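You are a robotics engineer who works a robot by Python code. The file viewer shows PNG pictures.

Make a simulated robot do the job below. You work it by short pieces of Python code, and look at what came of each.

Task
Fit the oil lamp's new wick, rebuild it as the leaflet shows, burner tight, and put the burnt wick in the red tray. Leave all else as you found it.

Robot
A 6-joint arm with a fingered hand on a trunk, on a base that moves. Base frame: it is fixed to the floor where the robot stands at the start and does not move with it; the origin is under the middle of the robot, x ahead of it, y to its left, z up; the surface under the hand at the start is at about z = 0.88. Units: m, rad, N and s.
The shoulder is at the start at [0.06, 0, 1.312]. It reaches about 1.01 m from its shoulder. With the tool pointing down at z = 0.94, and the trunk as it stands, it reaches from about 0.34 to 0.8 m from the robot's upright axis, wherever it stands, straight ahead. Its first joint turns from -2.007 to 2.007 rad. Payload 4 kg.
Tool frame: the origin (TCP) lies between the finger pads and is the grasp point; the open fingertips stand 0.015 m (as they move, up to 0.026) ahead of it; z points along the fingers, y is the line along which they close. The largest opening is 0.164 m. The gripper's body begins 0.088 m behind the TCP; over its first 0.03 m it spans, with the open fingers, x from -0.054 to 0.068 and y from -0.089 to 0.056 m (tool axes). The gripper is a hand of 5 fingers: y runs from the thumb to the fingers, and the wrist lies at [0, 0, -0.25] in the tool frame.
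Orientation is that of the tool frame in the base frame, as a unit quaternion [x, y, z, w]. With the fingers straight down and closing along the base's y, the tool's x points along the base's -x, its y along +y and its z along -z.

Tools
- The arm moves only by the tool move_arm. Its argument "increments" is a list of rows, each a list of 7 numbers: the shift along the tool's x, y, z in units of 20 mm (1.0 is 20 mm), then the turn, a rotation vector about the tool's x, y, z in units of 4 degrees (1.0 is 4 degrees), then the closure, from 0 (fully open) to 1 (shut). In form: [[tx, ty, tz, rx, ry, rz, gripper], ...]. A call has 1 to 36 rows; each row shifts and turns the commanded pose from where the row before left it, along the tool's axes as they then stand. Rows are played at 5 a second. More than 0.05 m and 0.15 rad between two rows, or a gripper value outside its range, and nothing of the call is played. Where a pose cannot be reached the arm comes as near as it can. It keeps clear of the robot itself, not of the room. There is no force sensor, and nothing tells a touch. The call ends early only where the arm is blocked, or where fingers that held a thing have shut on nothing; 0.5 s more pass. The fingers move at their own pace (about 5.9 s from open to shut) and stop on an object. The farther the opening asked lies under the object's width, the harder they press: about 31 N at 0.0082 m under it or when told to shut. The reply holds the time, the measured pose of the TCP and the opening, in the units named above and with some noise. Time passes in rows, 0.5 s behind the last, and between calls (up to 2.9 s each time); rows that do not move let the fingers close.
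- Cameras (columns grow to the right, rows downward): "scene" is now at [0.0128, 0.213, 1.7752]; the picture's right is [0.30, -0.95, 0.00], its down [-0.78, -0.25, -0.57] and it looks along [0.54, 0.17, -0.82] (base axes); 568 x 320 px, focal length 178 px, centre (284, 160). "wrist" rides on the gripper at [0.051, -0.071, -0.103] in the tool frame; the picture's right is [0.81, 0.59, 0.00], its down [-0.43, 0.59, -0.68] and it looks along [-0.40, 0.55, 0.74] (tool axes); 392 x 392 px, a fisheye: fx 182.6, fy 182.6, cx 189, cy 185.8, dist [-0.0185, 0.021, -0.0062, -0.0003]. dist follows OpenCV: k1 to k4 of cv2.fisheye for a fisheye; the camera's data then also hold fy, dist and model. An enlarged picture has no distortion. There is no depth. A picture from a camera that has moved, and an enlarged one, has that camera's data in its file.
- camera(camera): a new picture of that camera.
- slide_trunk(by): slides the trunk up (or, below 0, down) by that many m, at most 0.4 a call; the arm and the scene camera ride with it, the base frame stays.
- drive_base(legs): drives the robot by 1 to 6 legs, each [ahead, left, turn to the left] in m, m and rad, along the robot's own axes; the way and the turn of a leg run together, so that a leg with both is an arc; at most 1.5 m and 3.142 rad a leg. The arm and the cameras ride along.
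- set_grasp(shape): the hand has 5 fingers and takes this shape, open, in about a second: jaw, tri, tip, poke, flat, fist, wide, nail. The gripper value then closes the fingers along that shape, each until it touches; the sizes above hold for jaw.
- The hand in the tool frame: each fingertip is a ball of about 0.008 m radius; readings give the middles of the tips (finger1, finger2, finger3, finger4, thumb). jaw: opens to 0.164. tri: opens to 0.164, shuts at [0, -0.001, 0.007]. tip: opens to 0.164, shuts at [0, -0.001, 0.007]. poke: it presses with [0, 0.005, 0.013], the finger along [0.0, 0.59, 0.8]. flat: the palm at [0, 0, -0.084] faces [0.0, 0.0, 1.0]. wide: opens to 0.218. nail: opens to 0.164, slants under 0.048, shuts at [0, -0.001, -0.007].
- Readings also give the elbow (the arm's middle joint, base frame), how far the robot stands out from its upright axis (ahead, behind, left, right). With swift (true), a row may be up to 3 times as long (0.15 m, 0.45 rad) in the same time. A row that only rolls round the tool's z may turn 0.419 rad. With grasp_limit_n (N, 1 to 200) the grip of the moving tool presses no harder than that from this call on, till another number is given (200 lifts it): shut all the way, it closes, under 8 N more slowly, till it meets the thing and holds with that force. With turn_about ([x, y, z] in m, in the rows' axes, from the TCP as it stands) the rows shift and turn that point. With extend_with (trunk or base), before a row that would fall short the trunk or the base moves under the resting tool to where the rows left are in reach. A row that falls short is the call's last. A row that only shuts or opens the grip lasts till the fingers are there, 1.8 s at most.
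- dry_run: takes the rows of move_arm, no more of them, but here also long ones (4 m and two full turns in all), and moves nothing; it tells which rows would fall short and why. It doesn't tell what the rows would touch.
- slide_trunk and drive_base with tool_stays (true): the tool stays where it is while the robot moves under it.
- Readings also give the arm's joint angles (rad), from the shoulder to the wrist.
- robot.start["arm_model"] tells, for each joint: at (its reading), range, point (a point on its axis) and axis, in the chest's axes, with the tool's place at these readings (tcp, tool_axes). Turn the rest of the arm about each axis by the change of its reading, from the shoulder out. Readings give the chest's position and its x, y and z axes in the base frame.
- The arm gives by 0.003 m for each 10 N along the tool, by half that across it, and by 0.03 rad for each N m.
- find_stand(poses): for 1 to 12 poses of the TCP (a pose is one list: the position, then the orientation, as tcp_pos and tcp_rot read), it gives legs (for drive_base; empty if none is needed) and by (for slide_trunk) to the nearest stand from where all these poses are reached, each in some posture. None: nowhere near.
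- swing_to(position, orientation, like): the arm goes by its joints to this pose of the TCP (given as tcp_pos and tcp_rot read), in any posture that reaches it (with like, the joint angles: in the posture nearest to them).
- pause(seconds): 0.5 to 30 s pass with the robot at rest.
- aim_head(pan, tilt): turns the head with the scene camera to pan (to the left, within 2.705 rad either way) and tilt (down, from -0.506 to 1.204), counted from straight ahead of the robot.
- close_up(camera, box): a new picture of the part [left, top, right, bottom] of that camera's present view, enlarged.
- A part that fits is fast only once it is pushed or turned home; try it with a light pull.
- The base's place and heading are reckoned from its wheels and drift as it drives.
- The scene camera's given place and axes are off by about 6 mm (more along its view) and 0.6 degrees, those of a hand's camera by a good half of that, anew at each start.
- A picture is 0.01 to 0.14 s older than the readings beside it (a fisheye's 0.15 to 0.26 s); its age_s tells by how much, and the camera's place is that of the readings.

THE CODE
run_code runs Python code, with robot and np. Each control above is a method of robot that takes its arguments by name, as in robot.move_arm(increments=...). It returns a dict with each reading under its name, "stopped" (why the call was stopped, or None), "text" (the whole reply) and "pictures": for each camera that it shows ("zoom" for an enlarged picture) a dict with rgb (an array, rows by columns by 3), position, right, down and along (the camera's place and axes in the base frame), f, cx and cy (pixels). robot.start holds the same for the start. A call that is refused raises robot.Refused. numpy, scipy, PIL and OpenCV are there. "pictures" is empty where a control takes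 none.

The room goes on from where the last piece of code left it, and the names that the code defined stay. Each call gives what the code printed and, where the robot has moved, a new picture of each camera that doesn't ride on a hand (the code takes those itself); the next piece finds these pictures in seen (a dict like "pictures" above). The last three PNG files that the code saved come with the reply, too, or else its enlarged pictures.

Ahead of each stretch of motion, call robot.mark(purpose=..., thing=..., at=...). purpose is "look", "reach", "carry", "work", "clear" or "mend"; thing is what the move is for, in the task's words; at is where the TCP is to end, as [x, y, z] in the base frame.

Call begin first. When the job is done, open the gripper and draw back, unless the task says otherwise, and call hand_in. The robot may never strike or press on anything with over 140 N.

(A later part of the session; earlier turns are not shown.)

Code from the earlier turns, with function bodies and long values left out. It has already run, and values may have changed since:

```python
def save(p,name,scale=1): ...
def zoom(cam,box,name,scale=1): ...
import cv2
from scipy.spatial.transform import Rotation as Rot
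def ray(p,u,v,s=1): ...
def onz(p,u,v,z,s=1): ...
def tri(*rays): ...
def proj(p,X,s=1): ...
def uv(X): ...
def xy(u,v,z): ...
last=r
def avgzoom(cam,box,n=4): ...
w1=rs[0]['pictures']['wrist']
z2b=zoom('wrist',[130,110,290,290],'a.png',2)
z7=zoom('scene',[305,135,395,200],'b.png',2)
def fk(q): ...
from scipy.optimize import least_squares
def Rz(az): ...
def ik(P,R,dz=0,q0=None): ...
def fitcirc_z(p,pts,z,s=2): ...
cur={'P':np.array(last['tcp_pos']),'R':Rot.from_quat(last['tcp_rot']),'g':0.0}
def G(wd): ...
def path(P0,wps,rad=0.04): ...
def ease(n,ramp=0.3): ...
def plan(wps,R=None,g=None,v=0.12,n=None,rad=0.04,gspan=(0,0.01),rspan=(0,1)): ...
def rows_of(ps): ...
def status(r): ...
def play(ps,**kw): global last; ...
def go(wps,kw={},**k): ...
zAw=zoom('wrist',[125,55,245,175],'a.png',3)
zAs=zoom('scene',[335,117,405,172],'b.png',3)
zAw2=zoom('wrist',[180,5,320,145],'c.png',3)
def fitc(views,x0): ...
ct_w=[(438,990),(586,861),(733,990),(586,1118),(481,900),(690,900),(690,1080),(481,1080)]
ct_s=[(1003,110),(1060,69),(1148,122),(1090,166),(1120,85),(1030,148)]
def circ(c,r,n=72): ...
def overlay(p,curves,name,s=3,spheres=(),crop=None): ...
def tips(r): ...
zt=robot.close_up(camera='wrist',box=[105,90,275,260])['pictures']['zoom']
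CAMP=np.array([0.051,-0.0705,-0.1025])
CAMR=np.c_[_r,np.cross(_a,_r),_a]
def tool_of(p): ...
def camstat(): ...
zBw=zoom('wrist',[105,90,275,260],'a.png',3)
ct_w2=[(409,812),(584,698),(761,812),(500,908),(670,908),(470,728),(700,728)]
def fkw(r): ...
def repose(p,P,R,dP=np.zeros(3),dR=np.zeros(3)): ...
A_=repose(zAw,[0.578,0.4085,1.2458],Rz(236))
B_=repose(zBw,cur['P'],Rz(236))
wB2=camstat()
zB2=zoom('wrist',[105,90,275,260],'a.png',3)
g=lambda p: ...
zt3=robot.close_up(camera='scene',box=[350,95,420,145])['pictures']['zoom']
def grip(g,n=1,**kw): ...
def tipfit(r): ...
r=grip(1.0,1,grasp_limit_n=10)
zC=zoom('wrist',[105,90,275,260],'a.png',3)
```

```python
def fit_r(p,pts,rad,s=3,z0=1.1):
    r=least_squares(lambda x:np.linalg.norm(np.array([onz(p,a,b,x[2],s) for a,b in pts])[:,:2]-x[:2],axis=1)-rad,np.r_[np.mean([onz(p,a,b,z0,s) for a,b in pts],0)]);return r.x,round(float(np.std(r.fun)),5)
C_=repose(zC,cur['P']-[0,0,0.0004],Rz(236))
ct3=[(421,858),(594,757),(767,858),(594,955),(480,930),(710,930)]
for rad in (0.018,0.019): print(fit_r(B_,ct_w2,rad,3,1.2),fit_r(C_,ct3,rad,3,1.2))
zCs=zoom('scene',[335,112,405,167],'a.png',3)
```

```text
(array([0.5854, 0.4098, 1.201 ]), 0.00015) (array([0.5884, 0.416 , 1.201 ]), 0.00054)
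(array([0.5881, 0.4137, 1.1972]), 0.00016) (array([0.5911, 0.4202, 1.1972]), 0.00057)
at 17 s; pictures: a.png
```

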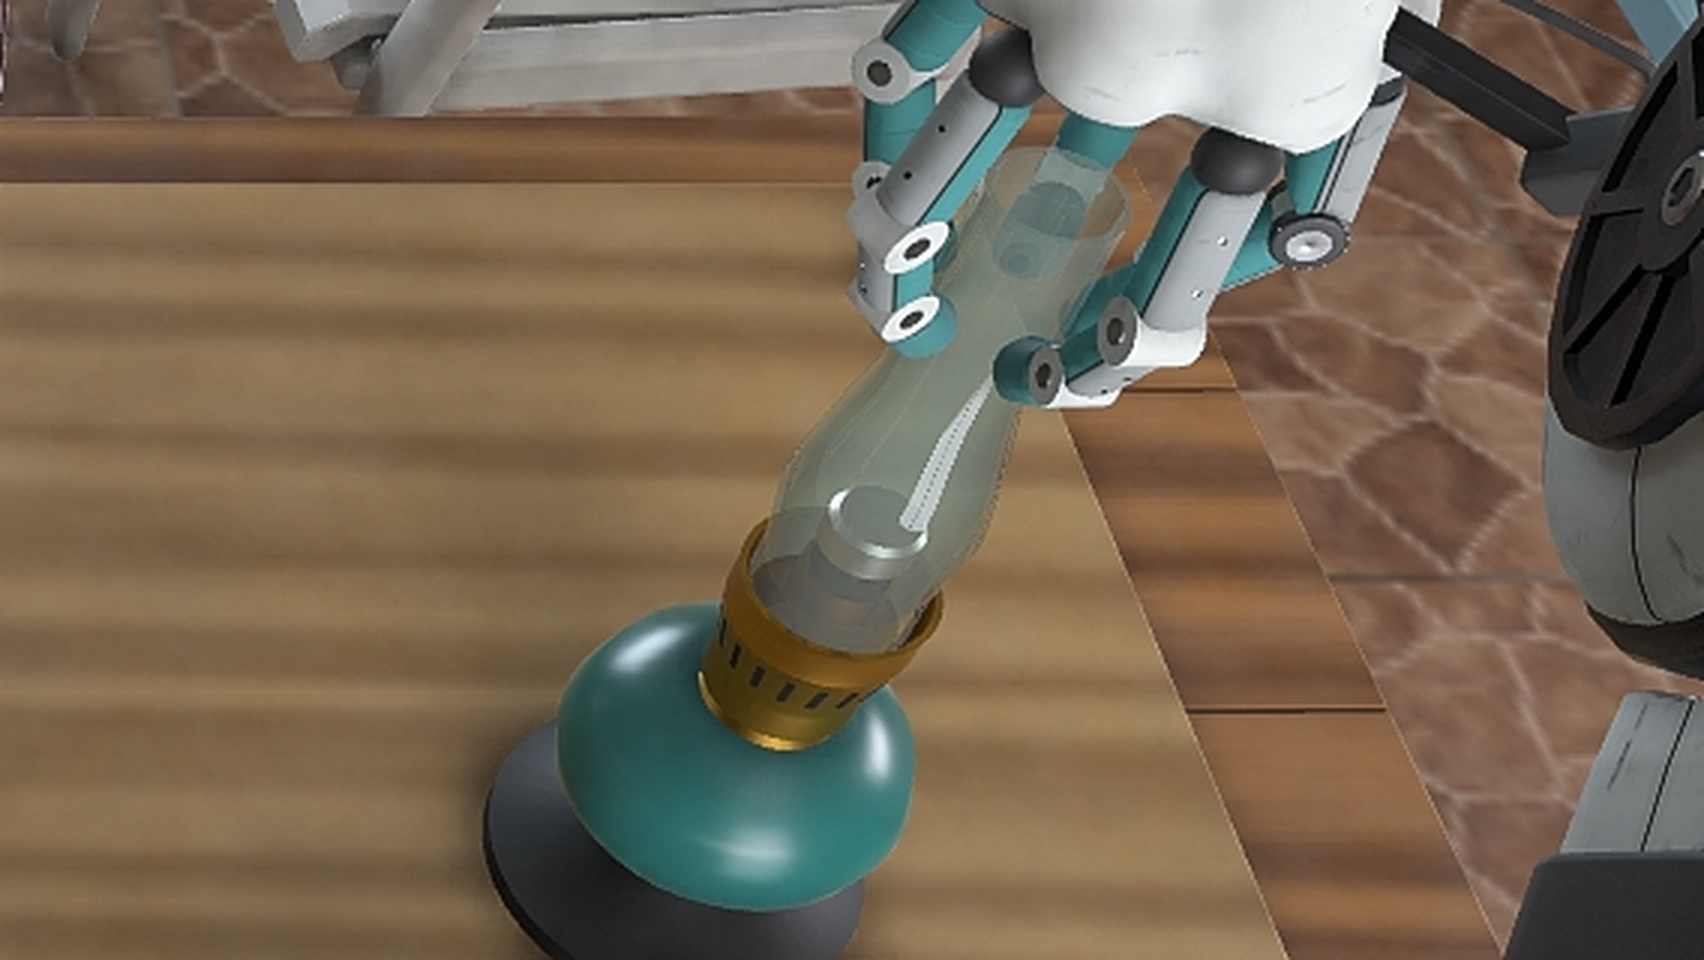

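```python
CH=xy(0.725,0.375,1.023); print(CH,ik(CH,Rz(236)),ik(xy(0.70,0.29,1.232),Rz(236)),uv(onz(z7,1120,583,0.885,2)))
robot.mark(purpose='carry',thing='chimney',at=CH.tolist())
P=np.array([0.585,0.4075,1.168])
ps=[((cur['P']+P)/2,cur['R'],1.0),(P,cur['R'],1.0)]+[(P+[0,0,0.066*e],cur['R'],1.0) for e in ease(7)]
r=play(ps); tipfit(r)
wD=camstat(); PD=dict(cur); zD=zoom('wrist',[105,50,295,240],'a.png',3); zDs=zoom('scene',[335,112,405,167],'b.png',3)
```

```text
[0.5737 0.5806 1.023 ] (array([-0.2 ,  0.99, -0.  ,  1.2 , -0.  ,  0.96, -1.39]), 0.0) (array([-0.07,  0.71, -0.  ,  1.14, -0.  ,  1.3 , -1.52]), 0.0) [0.4757 0.0081 0.885 ]
t 18.9 stopped None tcp [0.5859 0.4075 1.2349] err mm [0.9 0.  0.9] rot err deg [0.11 0.12 0.26] w 0.0321 q [0.065, 0.737, 0.0, 1.08, 0.002, 1.325, -1.655] trunk [-0.84, 0.15]
tip radii [23.7 24.9 25.3 23.6 22.3] z [5.8 5.8 5.4 6.1 5.7] centre(base) mm [0.1 1.4 0. ] dia 31.9
cam-tcp [0.5844 0.4074 1.2342] err mm [-0.6 -0.1  0.2] rot [0.06 0.12 0.19]
at 19 s; pictures: scene, a.png, b.png
```

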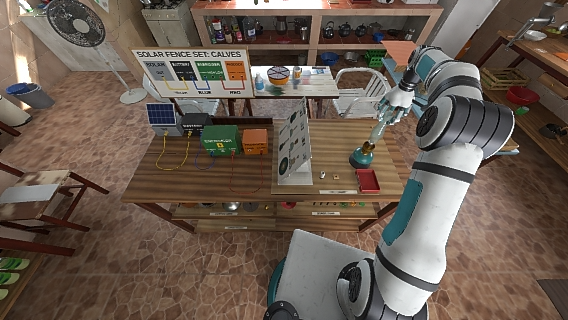

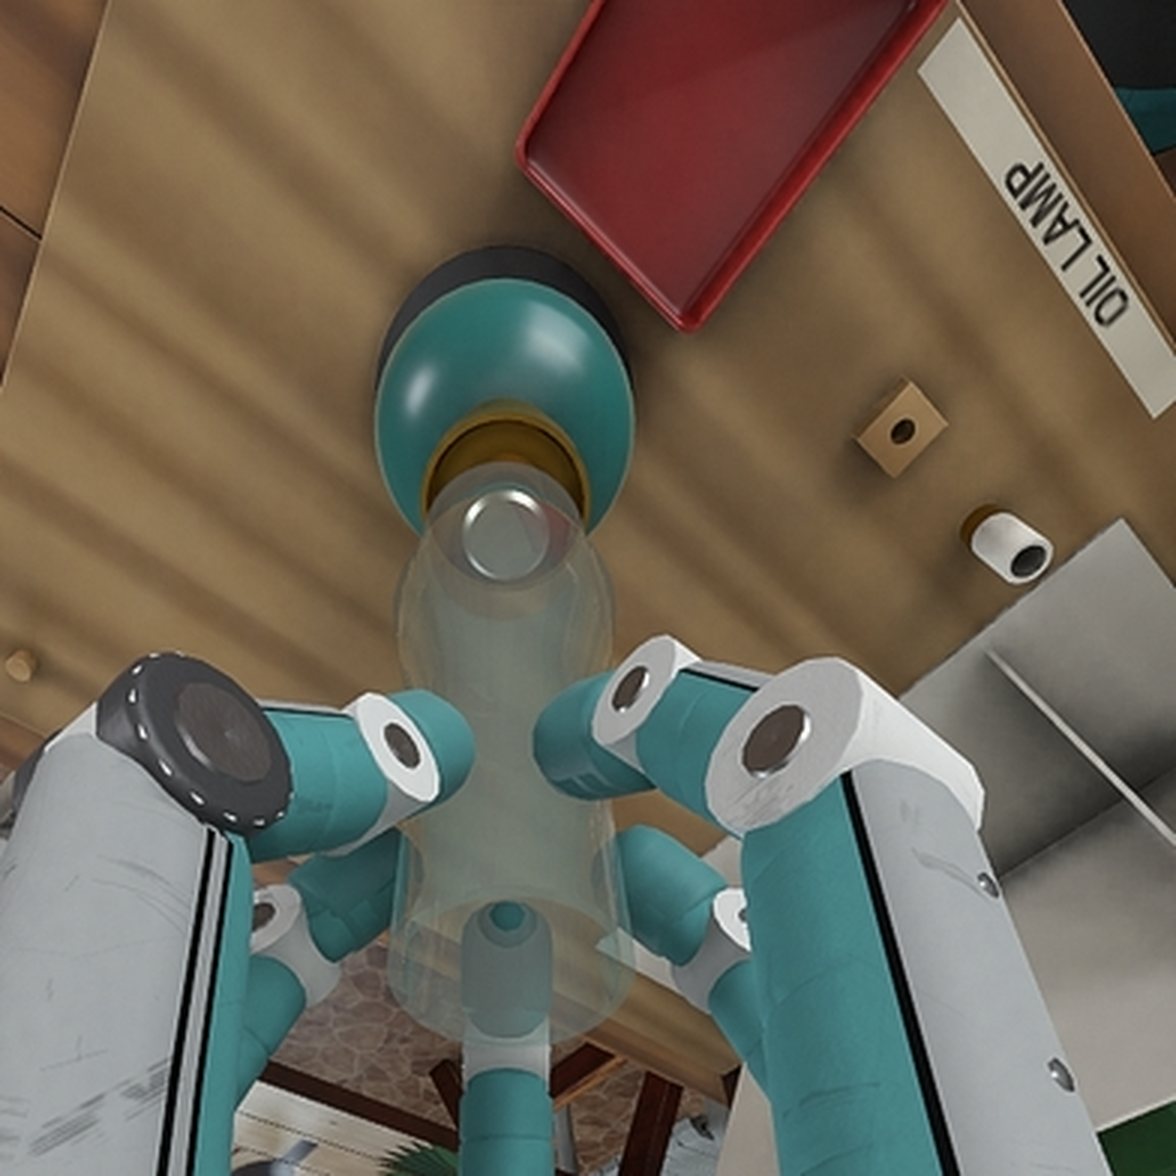

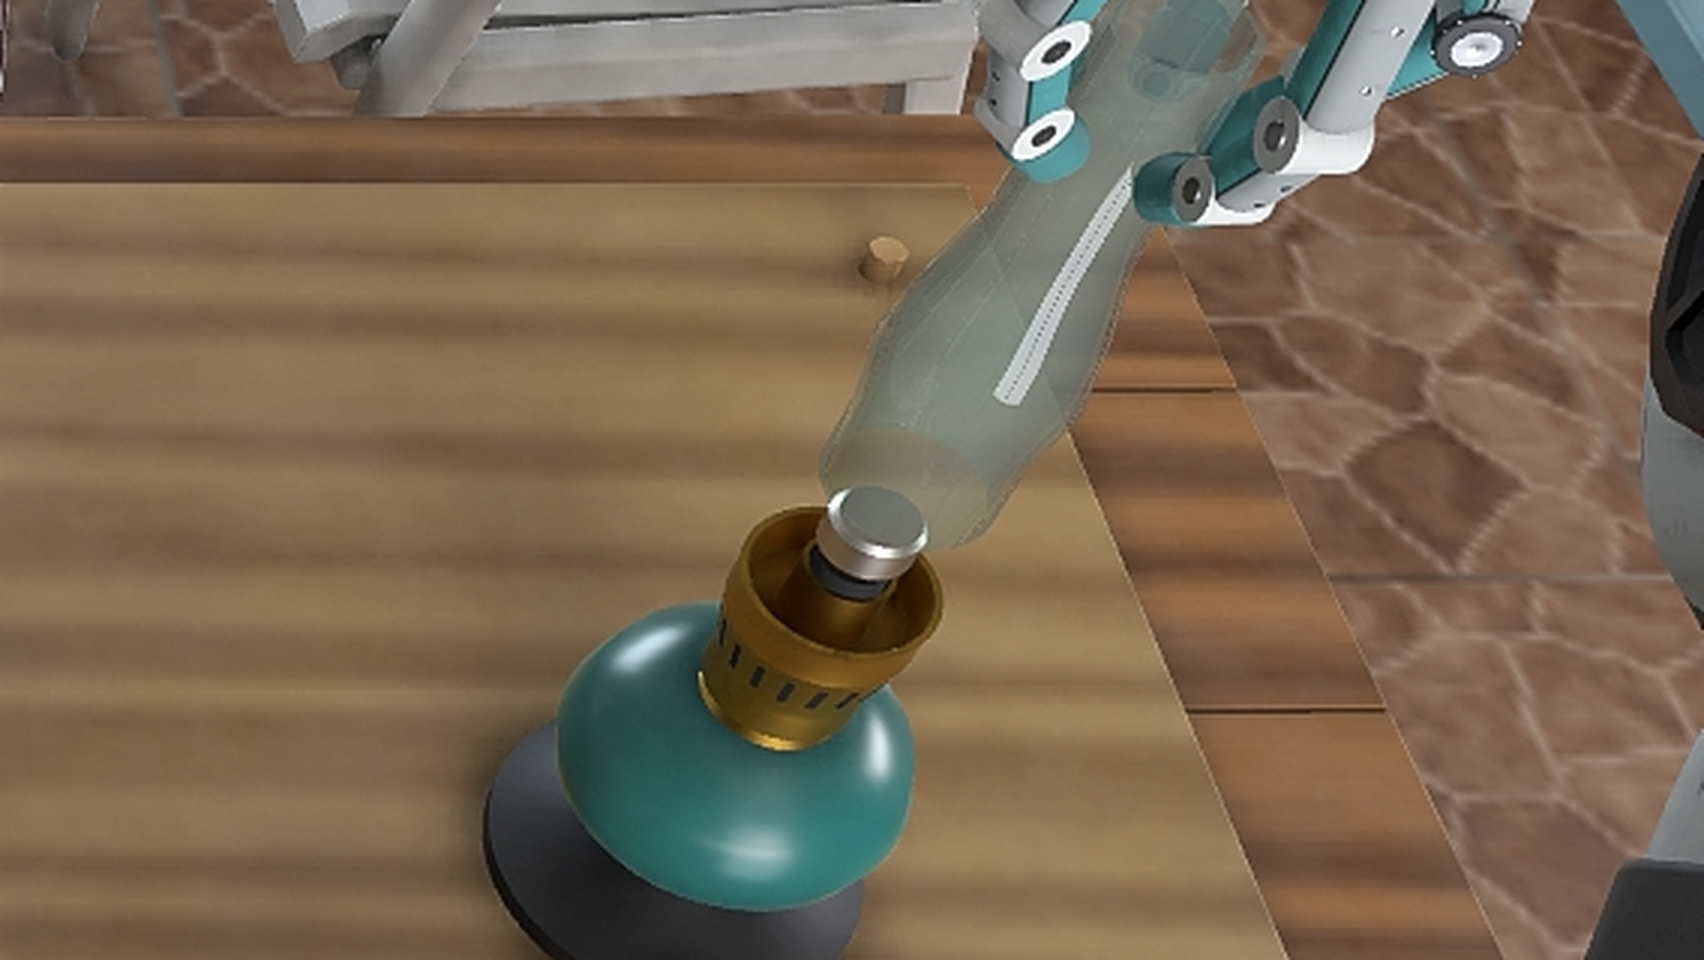

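```python
D_=repose(zD,cur['P'],cur['R'])
print('chim bottom',fitc([(D_,3,[(427,530),(450,483),(506,461),(560,482),(585,530)]),(zDs,3,[(820,470),(840,435),(880,426),(950,450),(990,510),(960,547)])],[.58,.41,1.09,.024]))
print('spreader',fitc([(D_,3,[(462,535),(506,489),(549,535),(506,581)]),(zDs,3,[(826,512),(868,485),(929,528),(885,559)])],[.58,.41,1.06,.015]))
print('chim top',fit_r(D_,[(387,970),(512,898),(636,970),(512,1044)],0.018,3,1.27))
shots=[]
def shot(boxes=([60,0,320,260],)):
    d={'cur':dict(cur),'r':{k:v for k,v in last.items() if k!='pictures'},'w':robot.camera(camera='wrist')['pictures']['wrist'],'z':[robot.close_up(camera='wrist',box=b)['pictures']['zoom'] for b in boxes]};shots.append(d);return d
_=shot()
r=go([[CH[0],CH[1],1.225],[CH[0],CH[1],1.05]],v=0.14,rad=0.09)
wE=camstat(); sE=shot(); save(sE['z'][0],'a.png',3); zEs=zoom('scene',[305,125,385,185],'b.png',3)
```

```text
chim bottom (array([0.5855, 0.4105, 1.0839, 0.0246]), 0.00053)
spreader (array([0.5865, 0.4119, 1.0681, 0.0145]), 0.00021)
chim top (array([0.5869, 0.4127, 1.2573]), 0.00102)
t 21.8 stopped None tcp [0.5736 0.5811 1.0497] err mm [-0.1  0.5 -0.3] rot err deg [0.11 0.12 0.26] w 0.0324 q [-0.194, 0.942, 0.0, 1.199, 0.003, 0.998, -1.396] trunk [-0.84, 0.15]
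cam-tcp [0.5725 0.5807 1.0506] err mm [-1.2  0.1  0.6] rot [0.11 0.03 0.19]
at 22 s; pictures: scene, a.png, b.png
```

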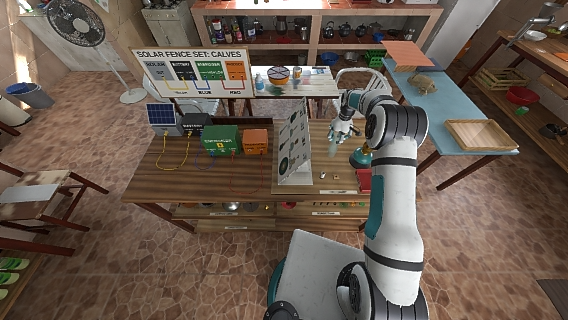

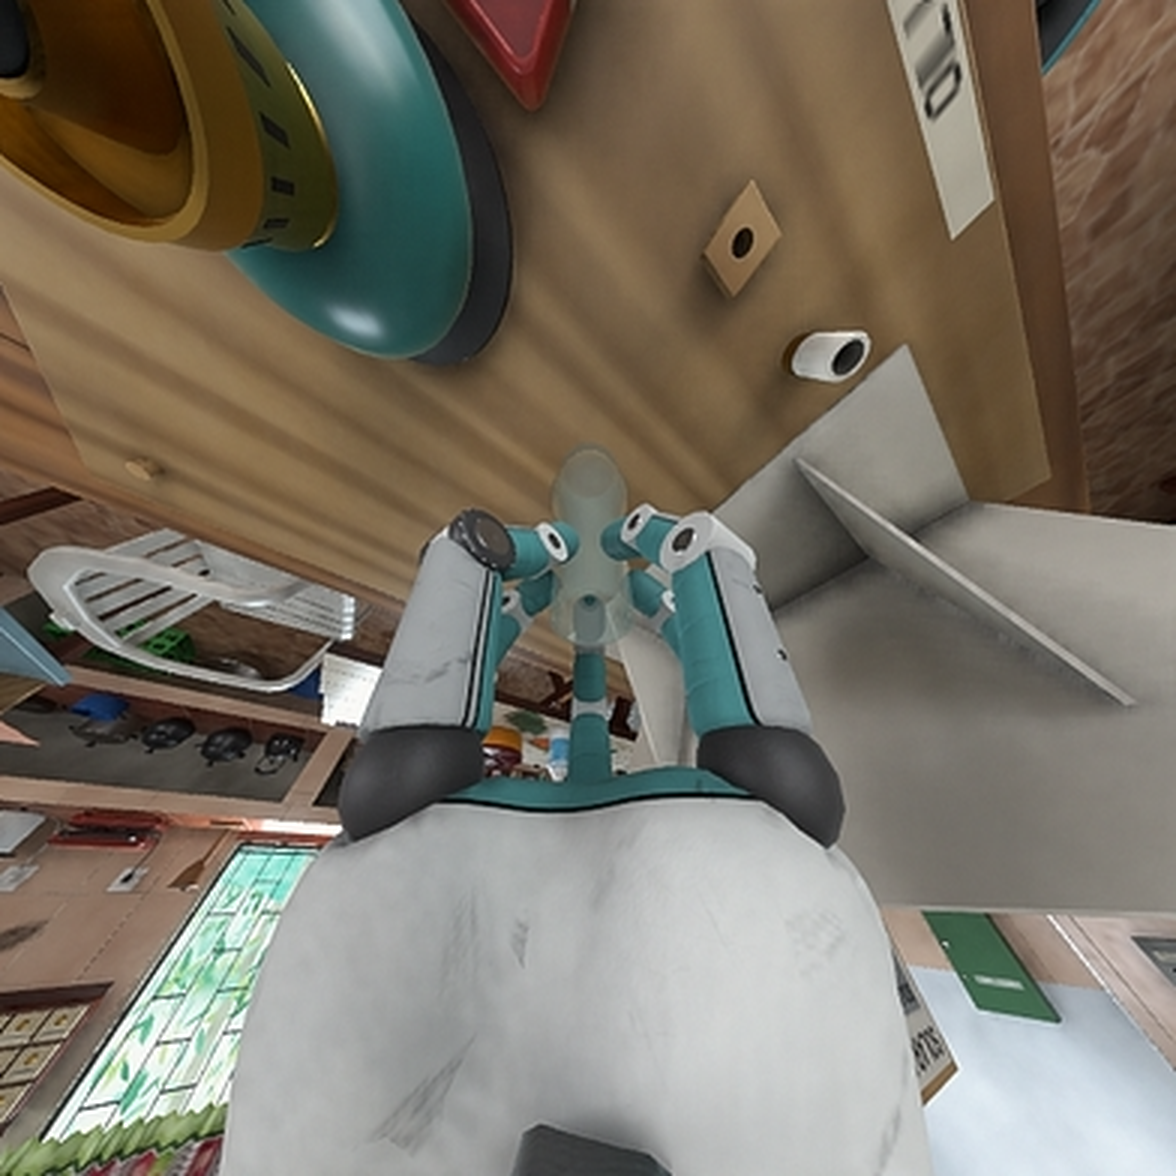

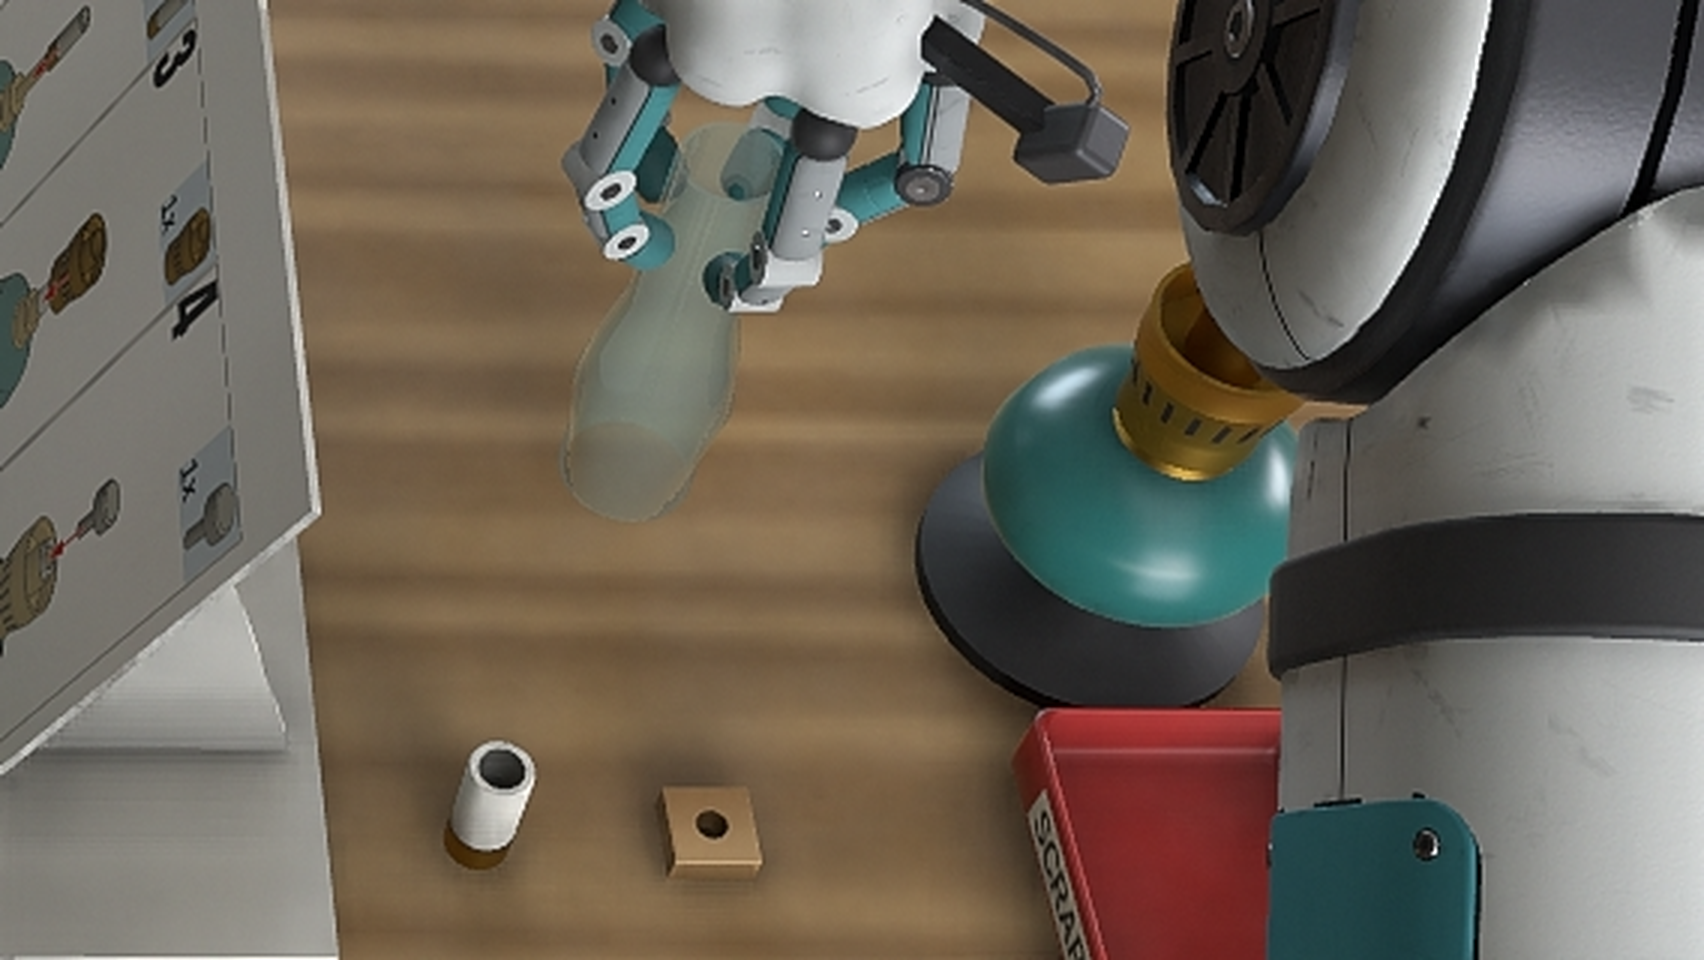

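```python
zE=zoom('wrist',[160,25,305,170],'a.png',3)
zE2=zoom('wrist',[120,90,270,240],'b.png',3)
PE=dict(cur)
```

```text
at 22 s; pictures: a.png, b.png
```

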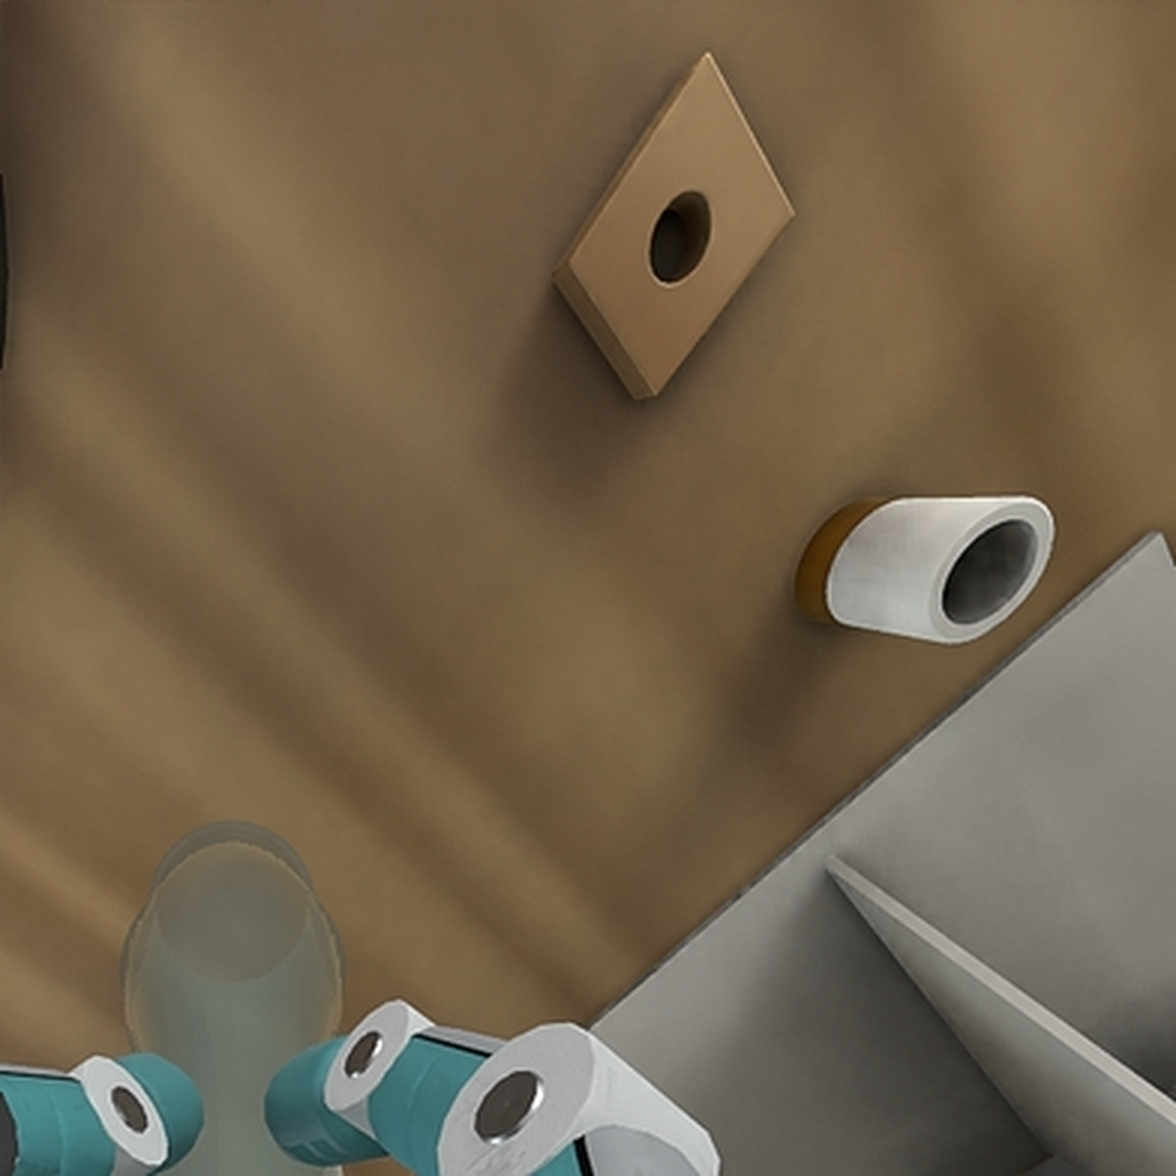

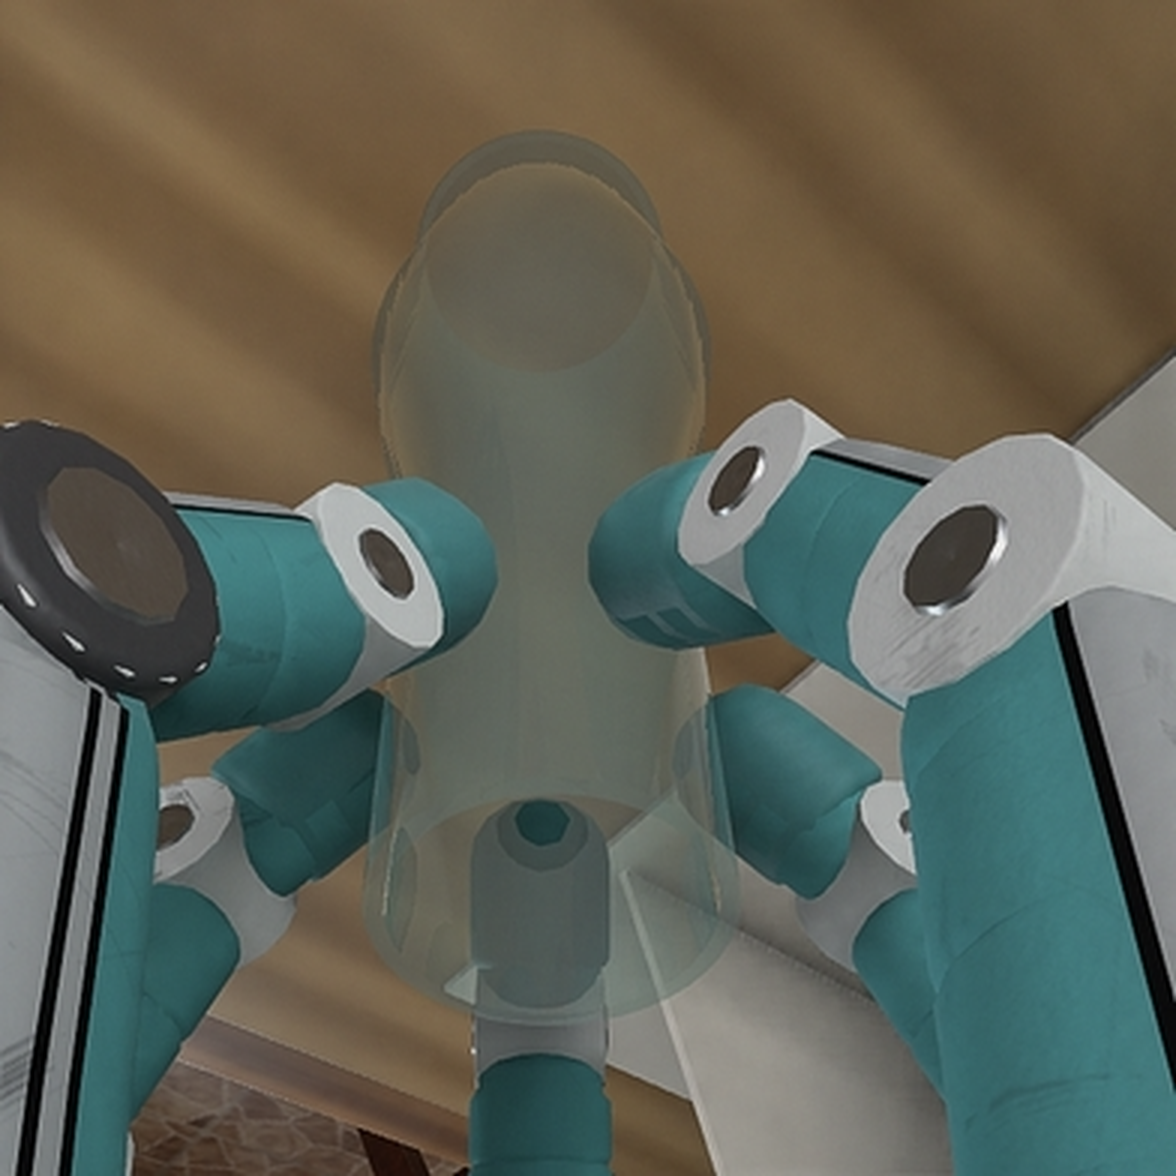

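```python
RB=Rot.from_rotvec(np.radians([0.1,0.08,0.2]))
poses={'W1':(np.array([0.3295,0.509,1.2358]),tool_of(w1)[1],0.0012),'A':(np.array([0.578,0.4085,1.2458]),RB*Rz(236),0.0005),'B':(np.array([0.587,0.4115,1.168]),RB*Rz(236),0.0005),'D':(PD['P'],RB*Rz(236),0.0005),'E':(PE['P'],RB*Rz(236),0.0005)}
sEz=sE['z'][0]
feat={'hole':[('W1',z2b,2,182,61),('A',zAw2,3,295,830),('A',zt,3,1080,74),('D',zD,3,903,431),('E',zE,3,680,237),('S',z7,2,432,407),('S',zEs,3,712,823)],
'wick':[('W1',z2b,2,277,153),('D',zD,3,1028,561),('E',zE,3,990,572),('S',z7,2,303,373),('S',zEs,3,502,768)],
'plate':[('W1',z2b,2,375,112),('A',zAw2,3,441,887),('D',zD,3,1123,519),('E',zE,3,1159,532),('S',z7,2,202,491)],
'gusset':[('W1',z2b,2,319,202),('D',zD,3,989,651),('E',zE,3,831,860)],
'labFL':[('W1',z2b,2,371,46),('A',zAw2,3,462,822),('D',zD,3,1157,419),('E',sEz,3,952,239),('S',z7,2,268,544)],
'labFR':[('A',zAw2,3,302,594),('D',zD,3,918,70),('S',z7,2,634,544)],
'labNL':[('W1',z2b,2,387,25),('A',zAw2,3,485,800),('E',sEz,3,993,202),('S',z7,2,271,576)],
'labNR':[('A',zAw2,3,327,560),('D',zD,3,957,17),('S',z7,2,642,576)],
'board':[('W1',z2b,2,505,421),('S',z7,2,189,215)],
'peg':[('D',zD,3,19,666),('E',sEz,3,143,468),('S',zDs,3,887,250)]}
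circs={'chimtop':([('A',zAw,3,ct_w),('B',zBw,3,ct_w2),('S',zAs,3,ct_s)],[.585,.408,1.2,.018]),
'spreader':([('A',zAw,3,[(527,643),(600,568),(673,643),(600,720)]),('B',zBw,3,[(508,312),(582,239),(656,312),(582,382)]),('D',zD,3,[(462,535),(506,489),(549,535),(506,581)]),('S',zDs,3,[(826,512),(868,485),(929,528),(885,559)])],[.585,.408,1.07,.0145])}
def BA(verbose=True):
    pn=list(poses);fn=list(feat);cn=list(circs)
    def cam(x,k,p):
        if k=='S':
            q=dict(p);M=Rot.from_rotvec(x[9:12]).as_matrix();q['position']=zDs['position']+x[6:9]
            for a in ('right','down','along'): q[a]=M@zDs[a]
            return q
        i=12+6*pn.index(k);P,R,_=poses[k]
        return repose(p,P+x[i:i+3],Rot.from_rotvec(x[i+3:i+6])*R,x[0:3],x[3:6])
    n0=12+6*len(pn);n1=n0+3*len(fn)
    x0=np.zeros(n1+4*len(cn))
    for j,k in enumerate(fn): x0[n0+3*j:n0+3*j+3]=tri(*[ray(cam(x0,a,p),u,v,s) for a,p,s,u,v in feat[k]])[0]
    for j,k in enumerate(cn): x0[n1+4*j:n1+4*j+4]=circs[k][1]
    def f(x,rep=False):
        res=[x[0:3]/0.003,x[3:6]/0.005,x[6:9]/0.007,x[9:12]/0.01];cache={}
        def cc(a,p):
            if id(p) not in cache: cache[id(p)]=cam(x,a,p)
            return cache[id(p)]
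        for j,k in enumerate(pn): res+=[x[12+6*j:15+6*j]/poses[k][2],x[15+6*j:18+6*j]/0.0012]
        for j,k in enumerate(fn):
            X=x[n0+3*j:n0+3*j+3];e=[(proj(cc(a,p),X,s)-[u,v])/(0.5*s) for a,p,s,u,v in feat[k]];res+=e
            if rep: print(k,X,np.abs(e).max().round(1))
        for j,k in enumerate(cn):
            c=x[n1+4*j:n1+4*j+4];e=[]
            for a,p,s,pts_ in circs[k][0]:
                q=cc(a,p);sc=(c[:3]-q['position'])@q['along']/q['f']*0.7
                e.append((np.linalg.norm(np.array([onz(q,u,v,c[2],s) for u,v in pts_])[:,:2]-c[:2],axis=1)-c[3])/sc)
            res+=e
            if rep: print(k,c,np.abs(np.concatenate(e)).max().round(1))
        return np.concatenate(res)
    s=least_squares(f,x0,x_scale=0.001,loss='soft_l1',f_scale=2);x=s.x
    sd=np.sqrt(np.diag(np.linalg.inv(s.jac.T@s.jac)))
    f(x,True);print('handeye mm',(x[:3]*1e3).round(1),'+-',(sd[:3]*1e3).round(1),'deg',np.degrees(x[3:6]).round(2),'scene',(x[6:9]*1e3).round(1),np.degrees(x[9:12]).round(2),'sd feat',(sd[n0:n0+3]*1e3).round(1))
    for j,k in enumerate(pn): print(k,(x[12+6*j:15+6*j]*1e3).round(1),np.degrees(x[15+6*j:18+6*j]).round(2),end=' | ')
    print()
    global XB; XB=x
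    return lambda k,p:cam(x,k,p)
camf=BA()
def wc(p,c=None): c=c or cur; return repose(p,c['P'],RB*c['R'],XB[:3],XB[3:6])
def sc(p): return camf('S',p)
print('bottom',fitc([(wc(zE2),3,[(417,240),(450,168),(540,129),(630,168),(663,240)]),(sc(zEs),3,[(562,465),(585,505),(635,523),(680,505),(697,475)])],[.57,.58,.9,.024]))
print('top',fit_r(wc(zE2),[(363,900),(400,978),(470,1016),(552,1028),(640,1012),(705,975),(740,900)],0.018,3,1.08))
```

```text
hole [0.4298 0.526  0.9042] 0.7
wick [0.404  0.6021 0.9429] 0.9
plate [0.3424 0.6378 0.8946] 0.8
gusset [0.4181 0.6764 0.8949] 1.2
labFL [0.3223 0.5957 0.8933] 1.2
labFR [0.3869 0.4058 0.8932] 0.4
labNL [0.3057 0.5904 0.8921] 0.6
labNR [0.3703 0.3998 0.8915] 0.6
board [0.3293 0.6773 1.1589] 0.2
peg [0.9006 0.3564 0.9011] 0.6
chimtop [0.5861 0.4104 1.1988 0.0186] 1.5
spreader [0.5861 0.4099 1.0704 0.0145] 1.0
handeye mm [ 1.  -0.2  0.4] +- [2.9 2.8 2.8] deg [-0.04 -0.3   0.08] scene [6.5 0.9 1.7] [-0.31  0.3  -0.01] sd feat [3.1 3.  3.3]
W1 [-1.3 -1.2 -0.8] [-0.03  0.03 -0.01] | A [ 0.4  1.3 -0.2] [ 0.03 -0.05 -0.02] | B [-0.2 -0.8 -0. ] [ 0.02 -0.01  0.  ] | D [ 0.  -0.4 -0.1] [-0.04 -0.    0.  ] | E [0.  0.4 0.4] [0.02 0.02 0.01] | 
bottom (array([0.5735, 0.5815, 0.9037, 0.0248]), 0.00082)
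top (array([0.573 , 0.5821, 1.0767]), 5e-05)
at 22 s; pictures: none, as the robot has not moved
```

```python
CH[2]=1.0365
robot.mark(purpose='carry',thing='chimney',at=CH.tolist())
r=go([CH],n=4)
zF=zoom('wrist',[120,90,270,240],'a.png',2); zFs=zoom('scene',[305,125,385,185],'b.png',3); PF=dict(cur)
```

```text
t 22.8 stopped None tcp [0.5738 0.5819 1.0394] err mm [0.1 1.3 2.9] rot err deg [0.11 0.   0.26] w 0.0324 q [-0.195, 0.962, 0.0, 1.197, 0.003, 0.981, -1.395] trunk [-0.84, 0.15]
at 23 s; pictures: scene, a.png, b.png
```

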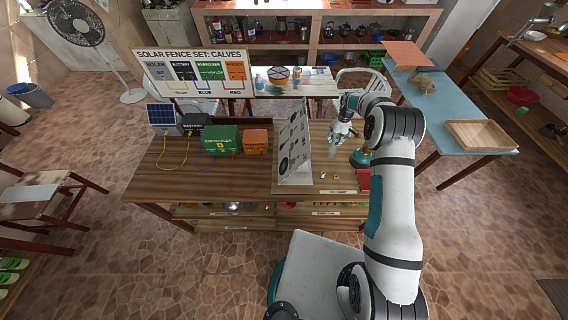

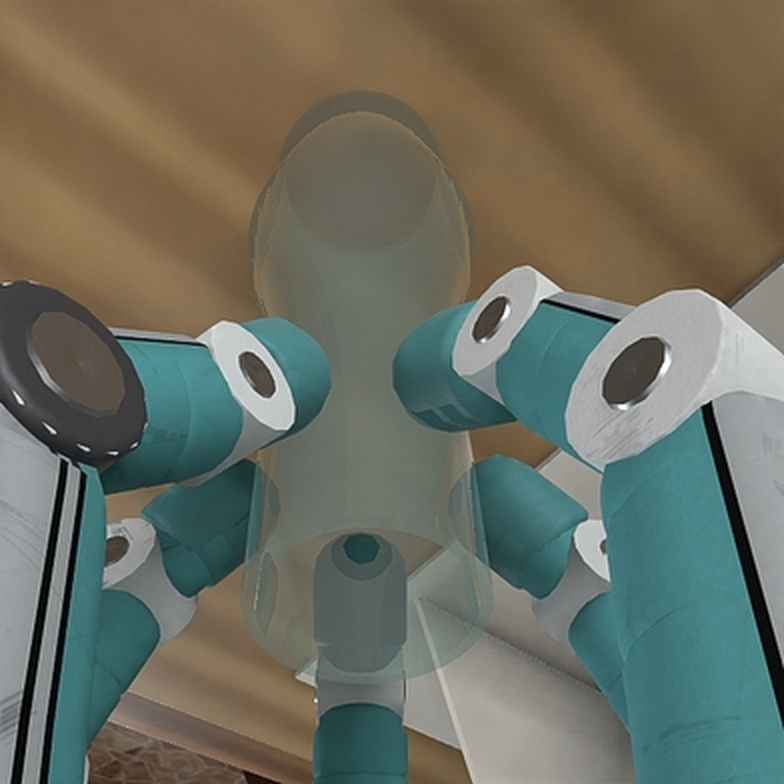

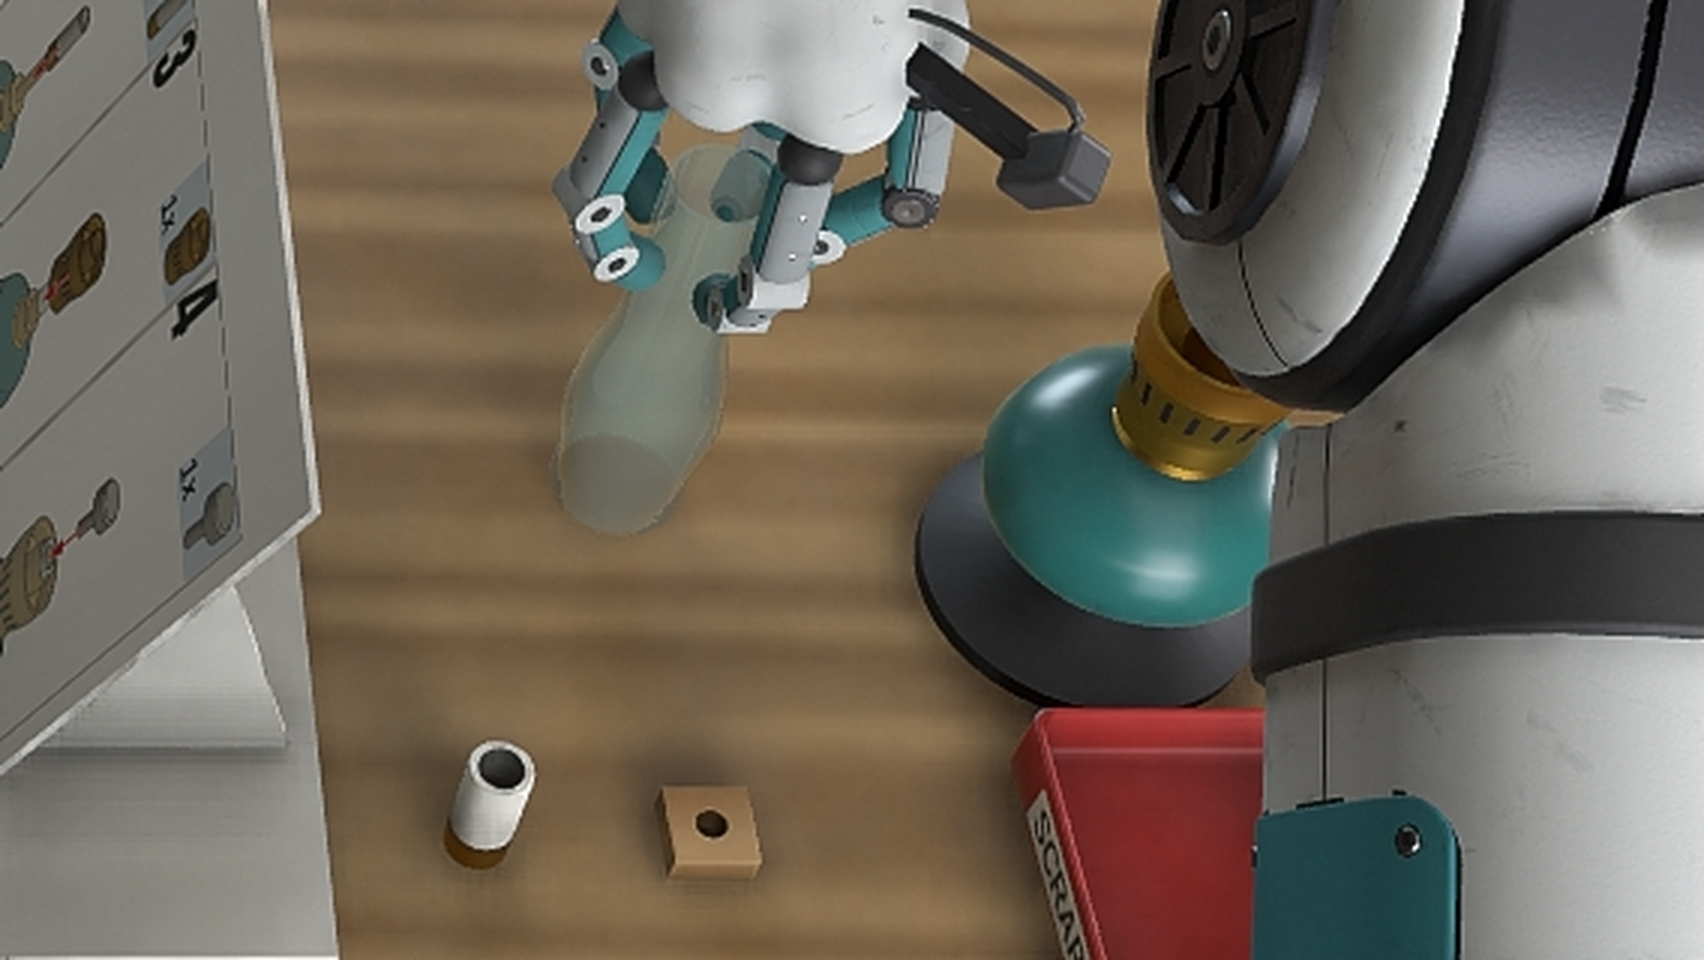

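```python
robot.mark(purpose='clear',thing='chimney',at=[CH[0],CH[1],1.11])
r=grip(G(0.058),1)
zG=zoom('wrist',[120,90,270,240],'c.png',2); PG=dict(cur)
LX=np.array([0.586,0.4095])
robot.mark(purpose='reach',thing='flame spreader',at=[*LX,1.071])
r=go([[CH[0],CH[1],1.135],[*LX,1.135],[*LX,1.10]],R=Rz(160),g=G(0.05),gspan=(0.4,0.8),rspan=(0.15,0.95),v=0.11,rad=0.035)
wH=camstat(); PH=dict(cur); sH=shot(); save(wH,'a.png',3); zH=zoom('wrist',[120,80,260,220],'b.png',3)
```

```text
t 24.2 stopped None tcp [0.573  0.5829 1.0354] err mm [-0.7  2.3 -1.1] rot err deg [0.11 0.12 0.26] w 0.0587 q [-0.195, 0.963, 0.0, 1.199, 0.003, 0.977, -1.396] trunk [-0.84, 0.15]
t 28.1 stopped None tcp [0.586  0.4111 1.1003] err mm [0.  1.6 0.3] rot err deg [ 0. -0. -0.] w 0.0498 q [0.061, 0.866, 0.0, 1.204, 0.002, 1.07, -0.321] trunk [-0.84, 0.15]
cam-tcp [0.5863 0.4094 1.1   ] err mm [ 0.3 -0.1  0. ] rot [-0.02 -0.1  -0.  ]
at 28 s; pictures: scene, c.png, a.png, b.png
```

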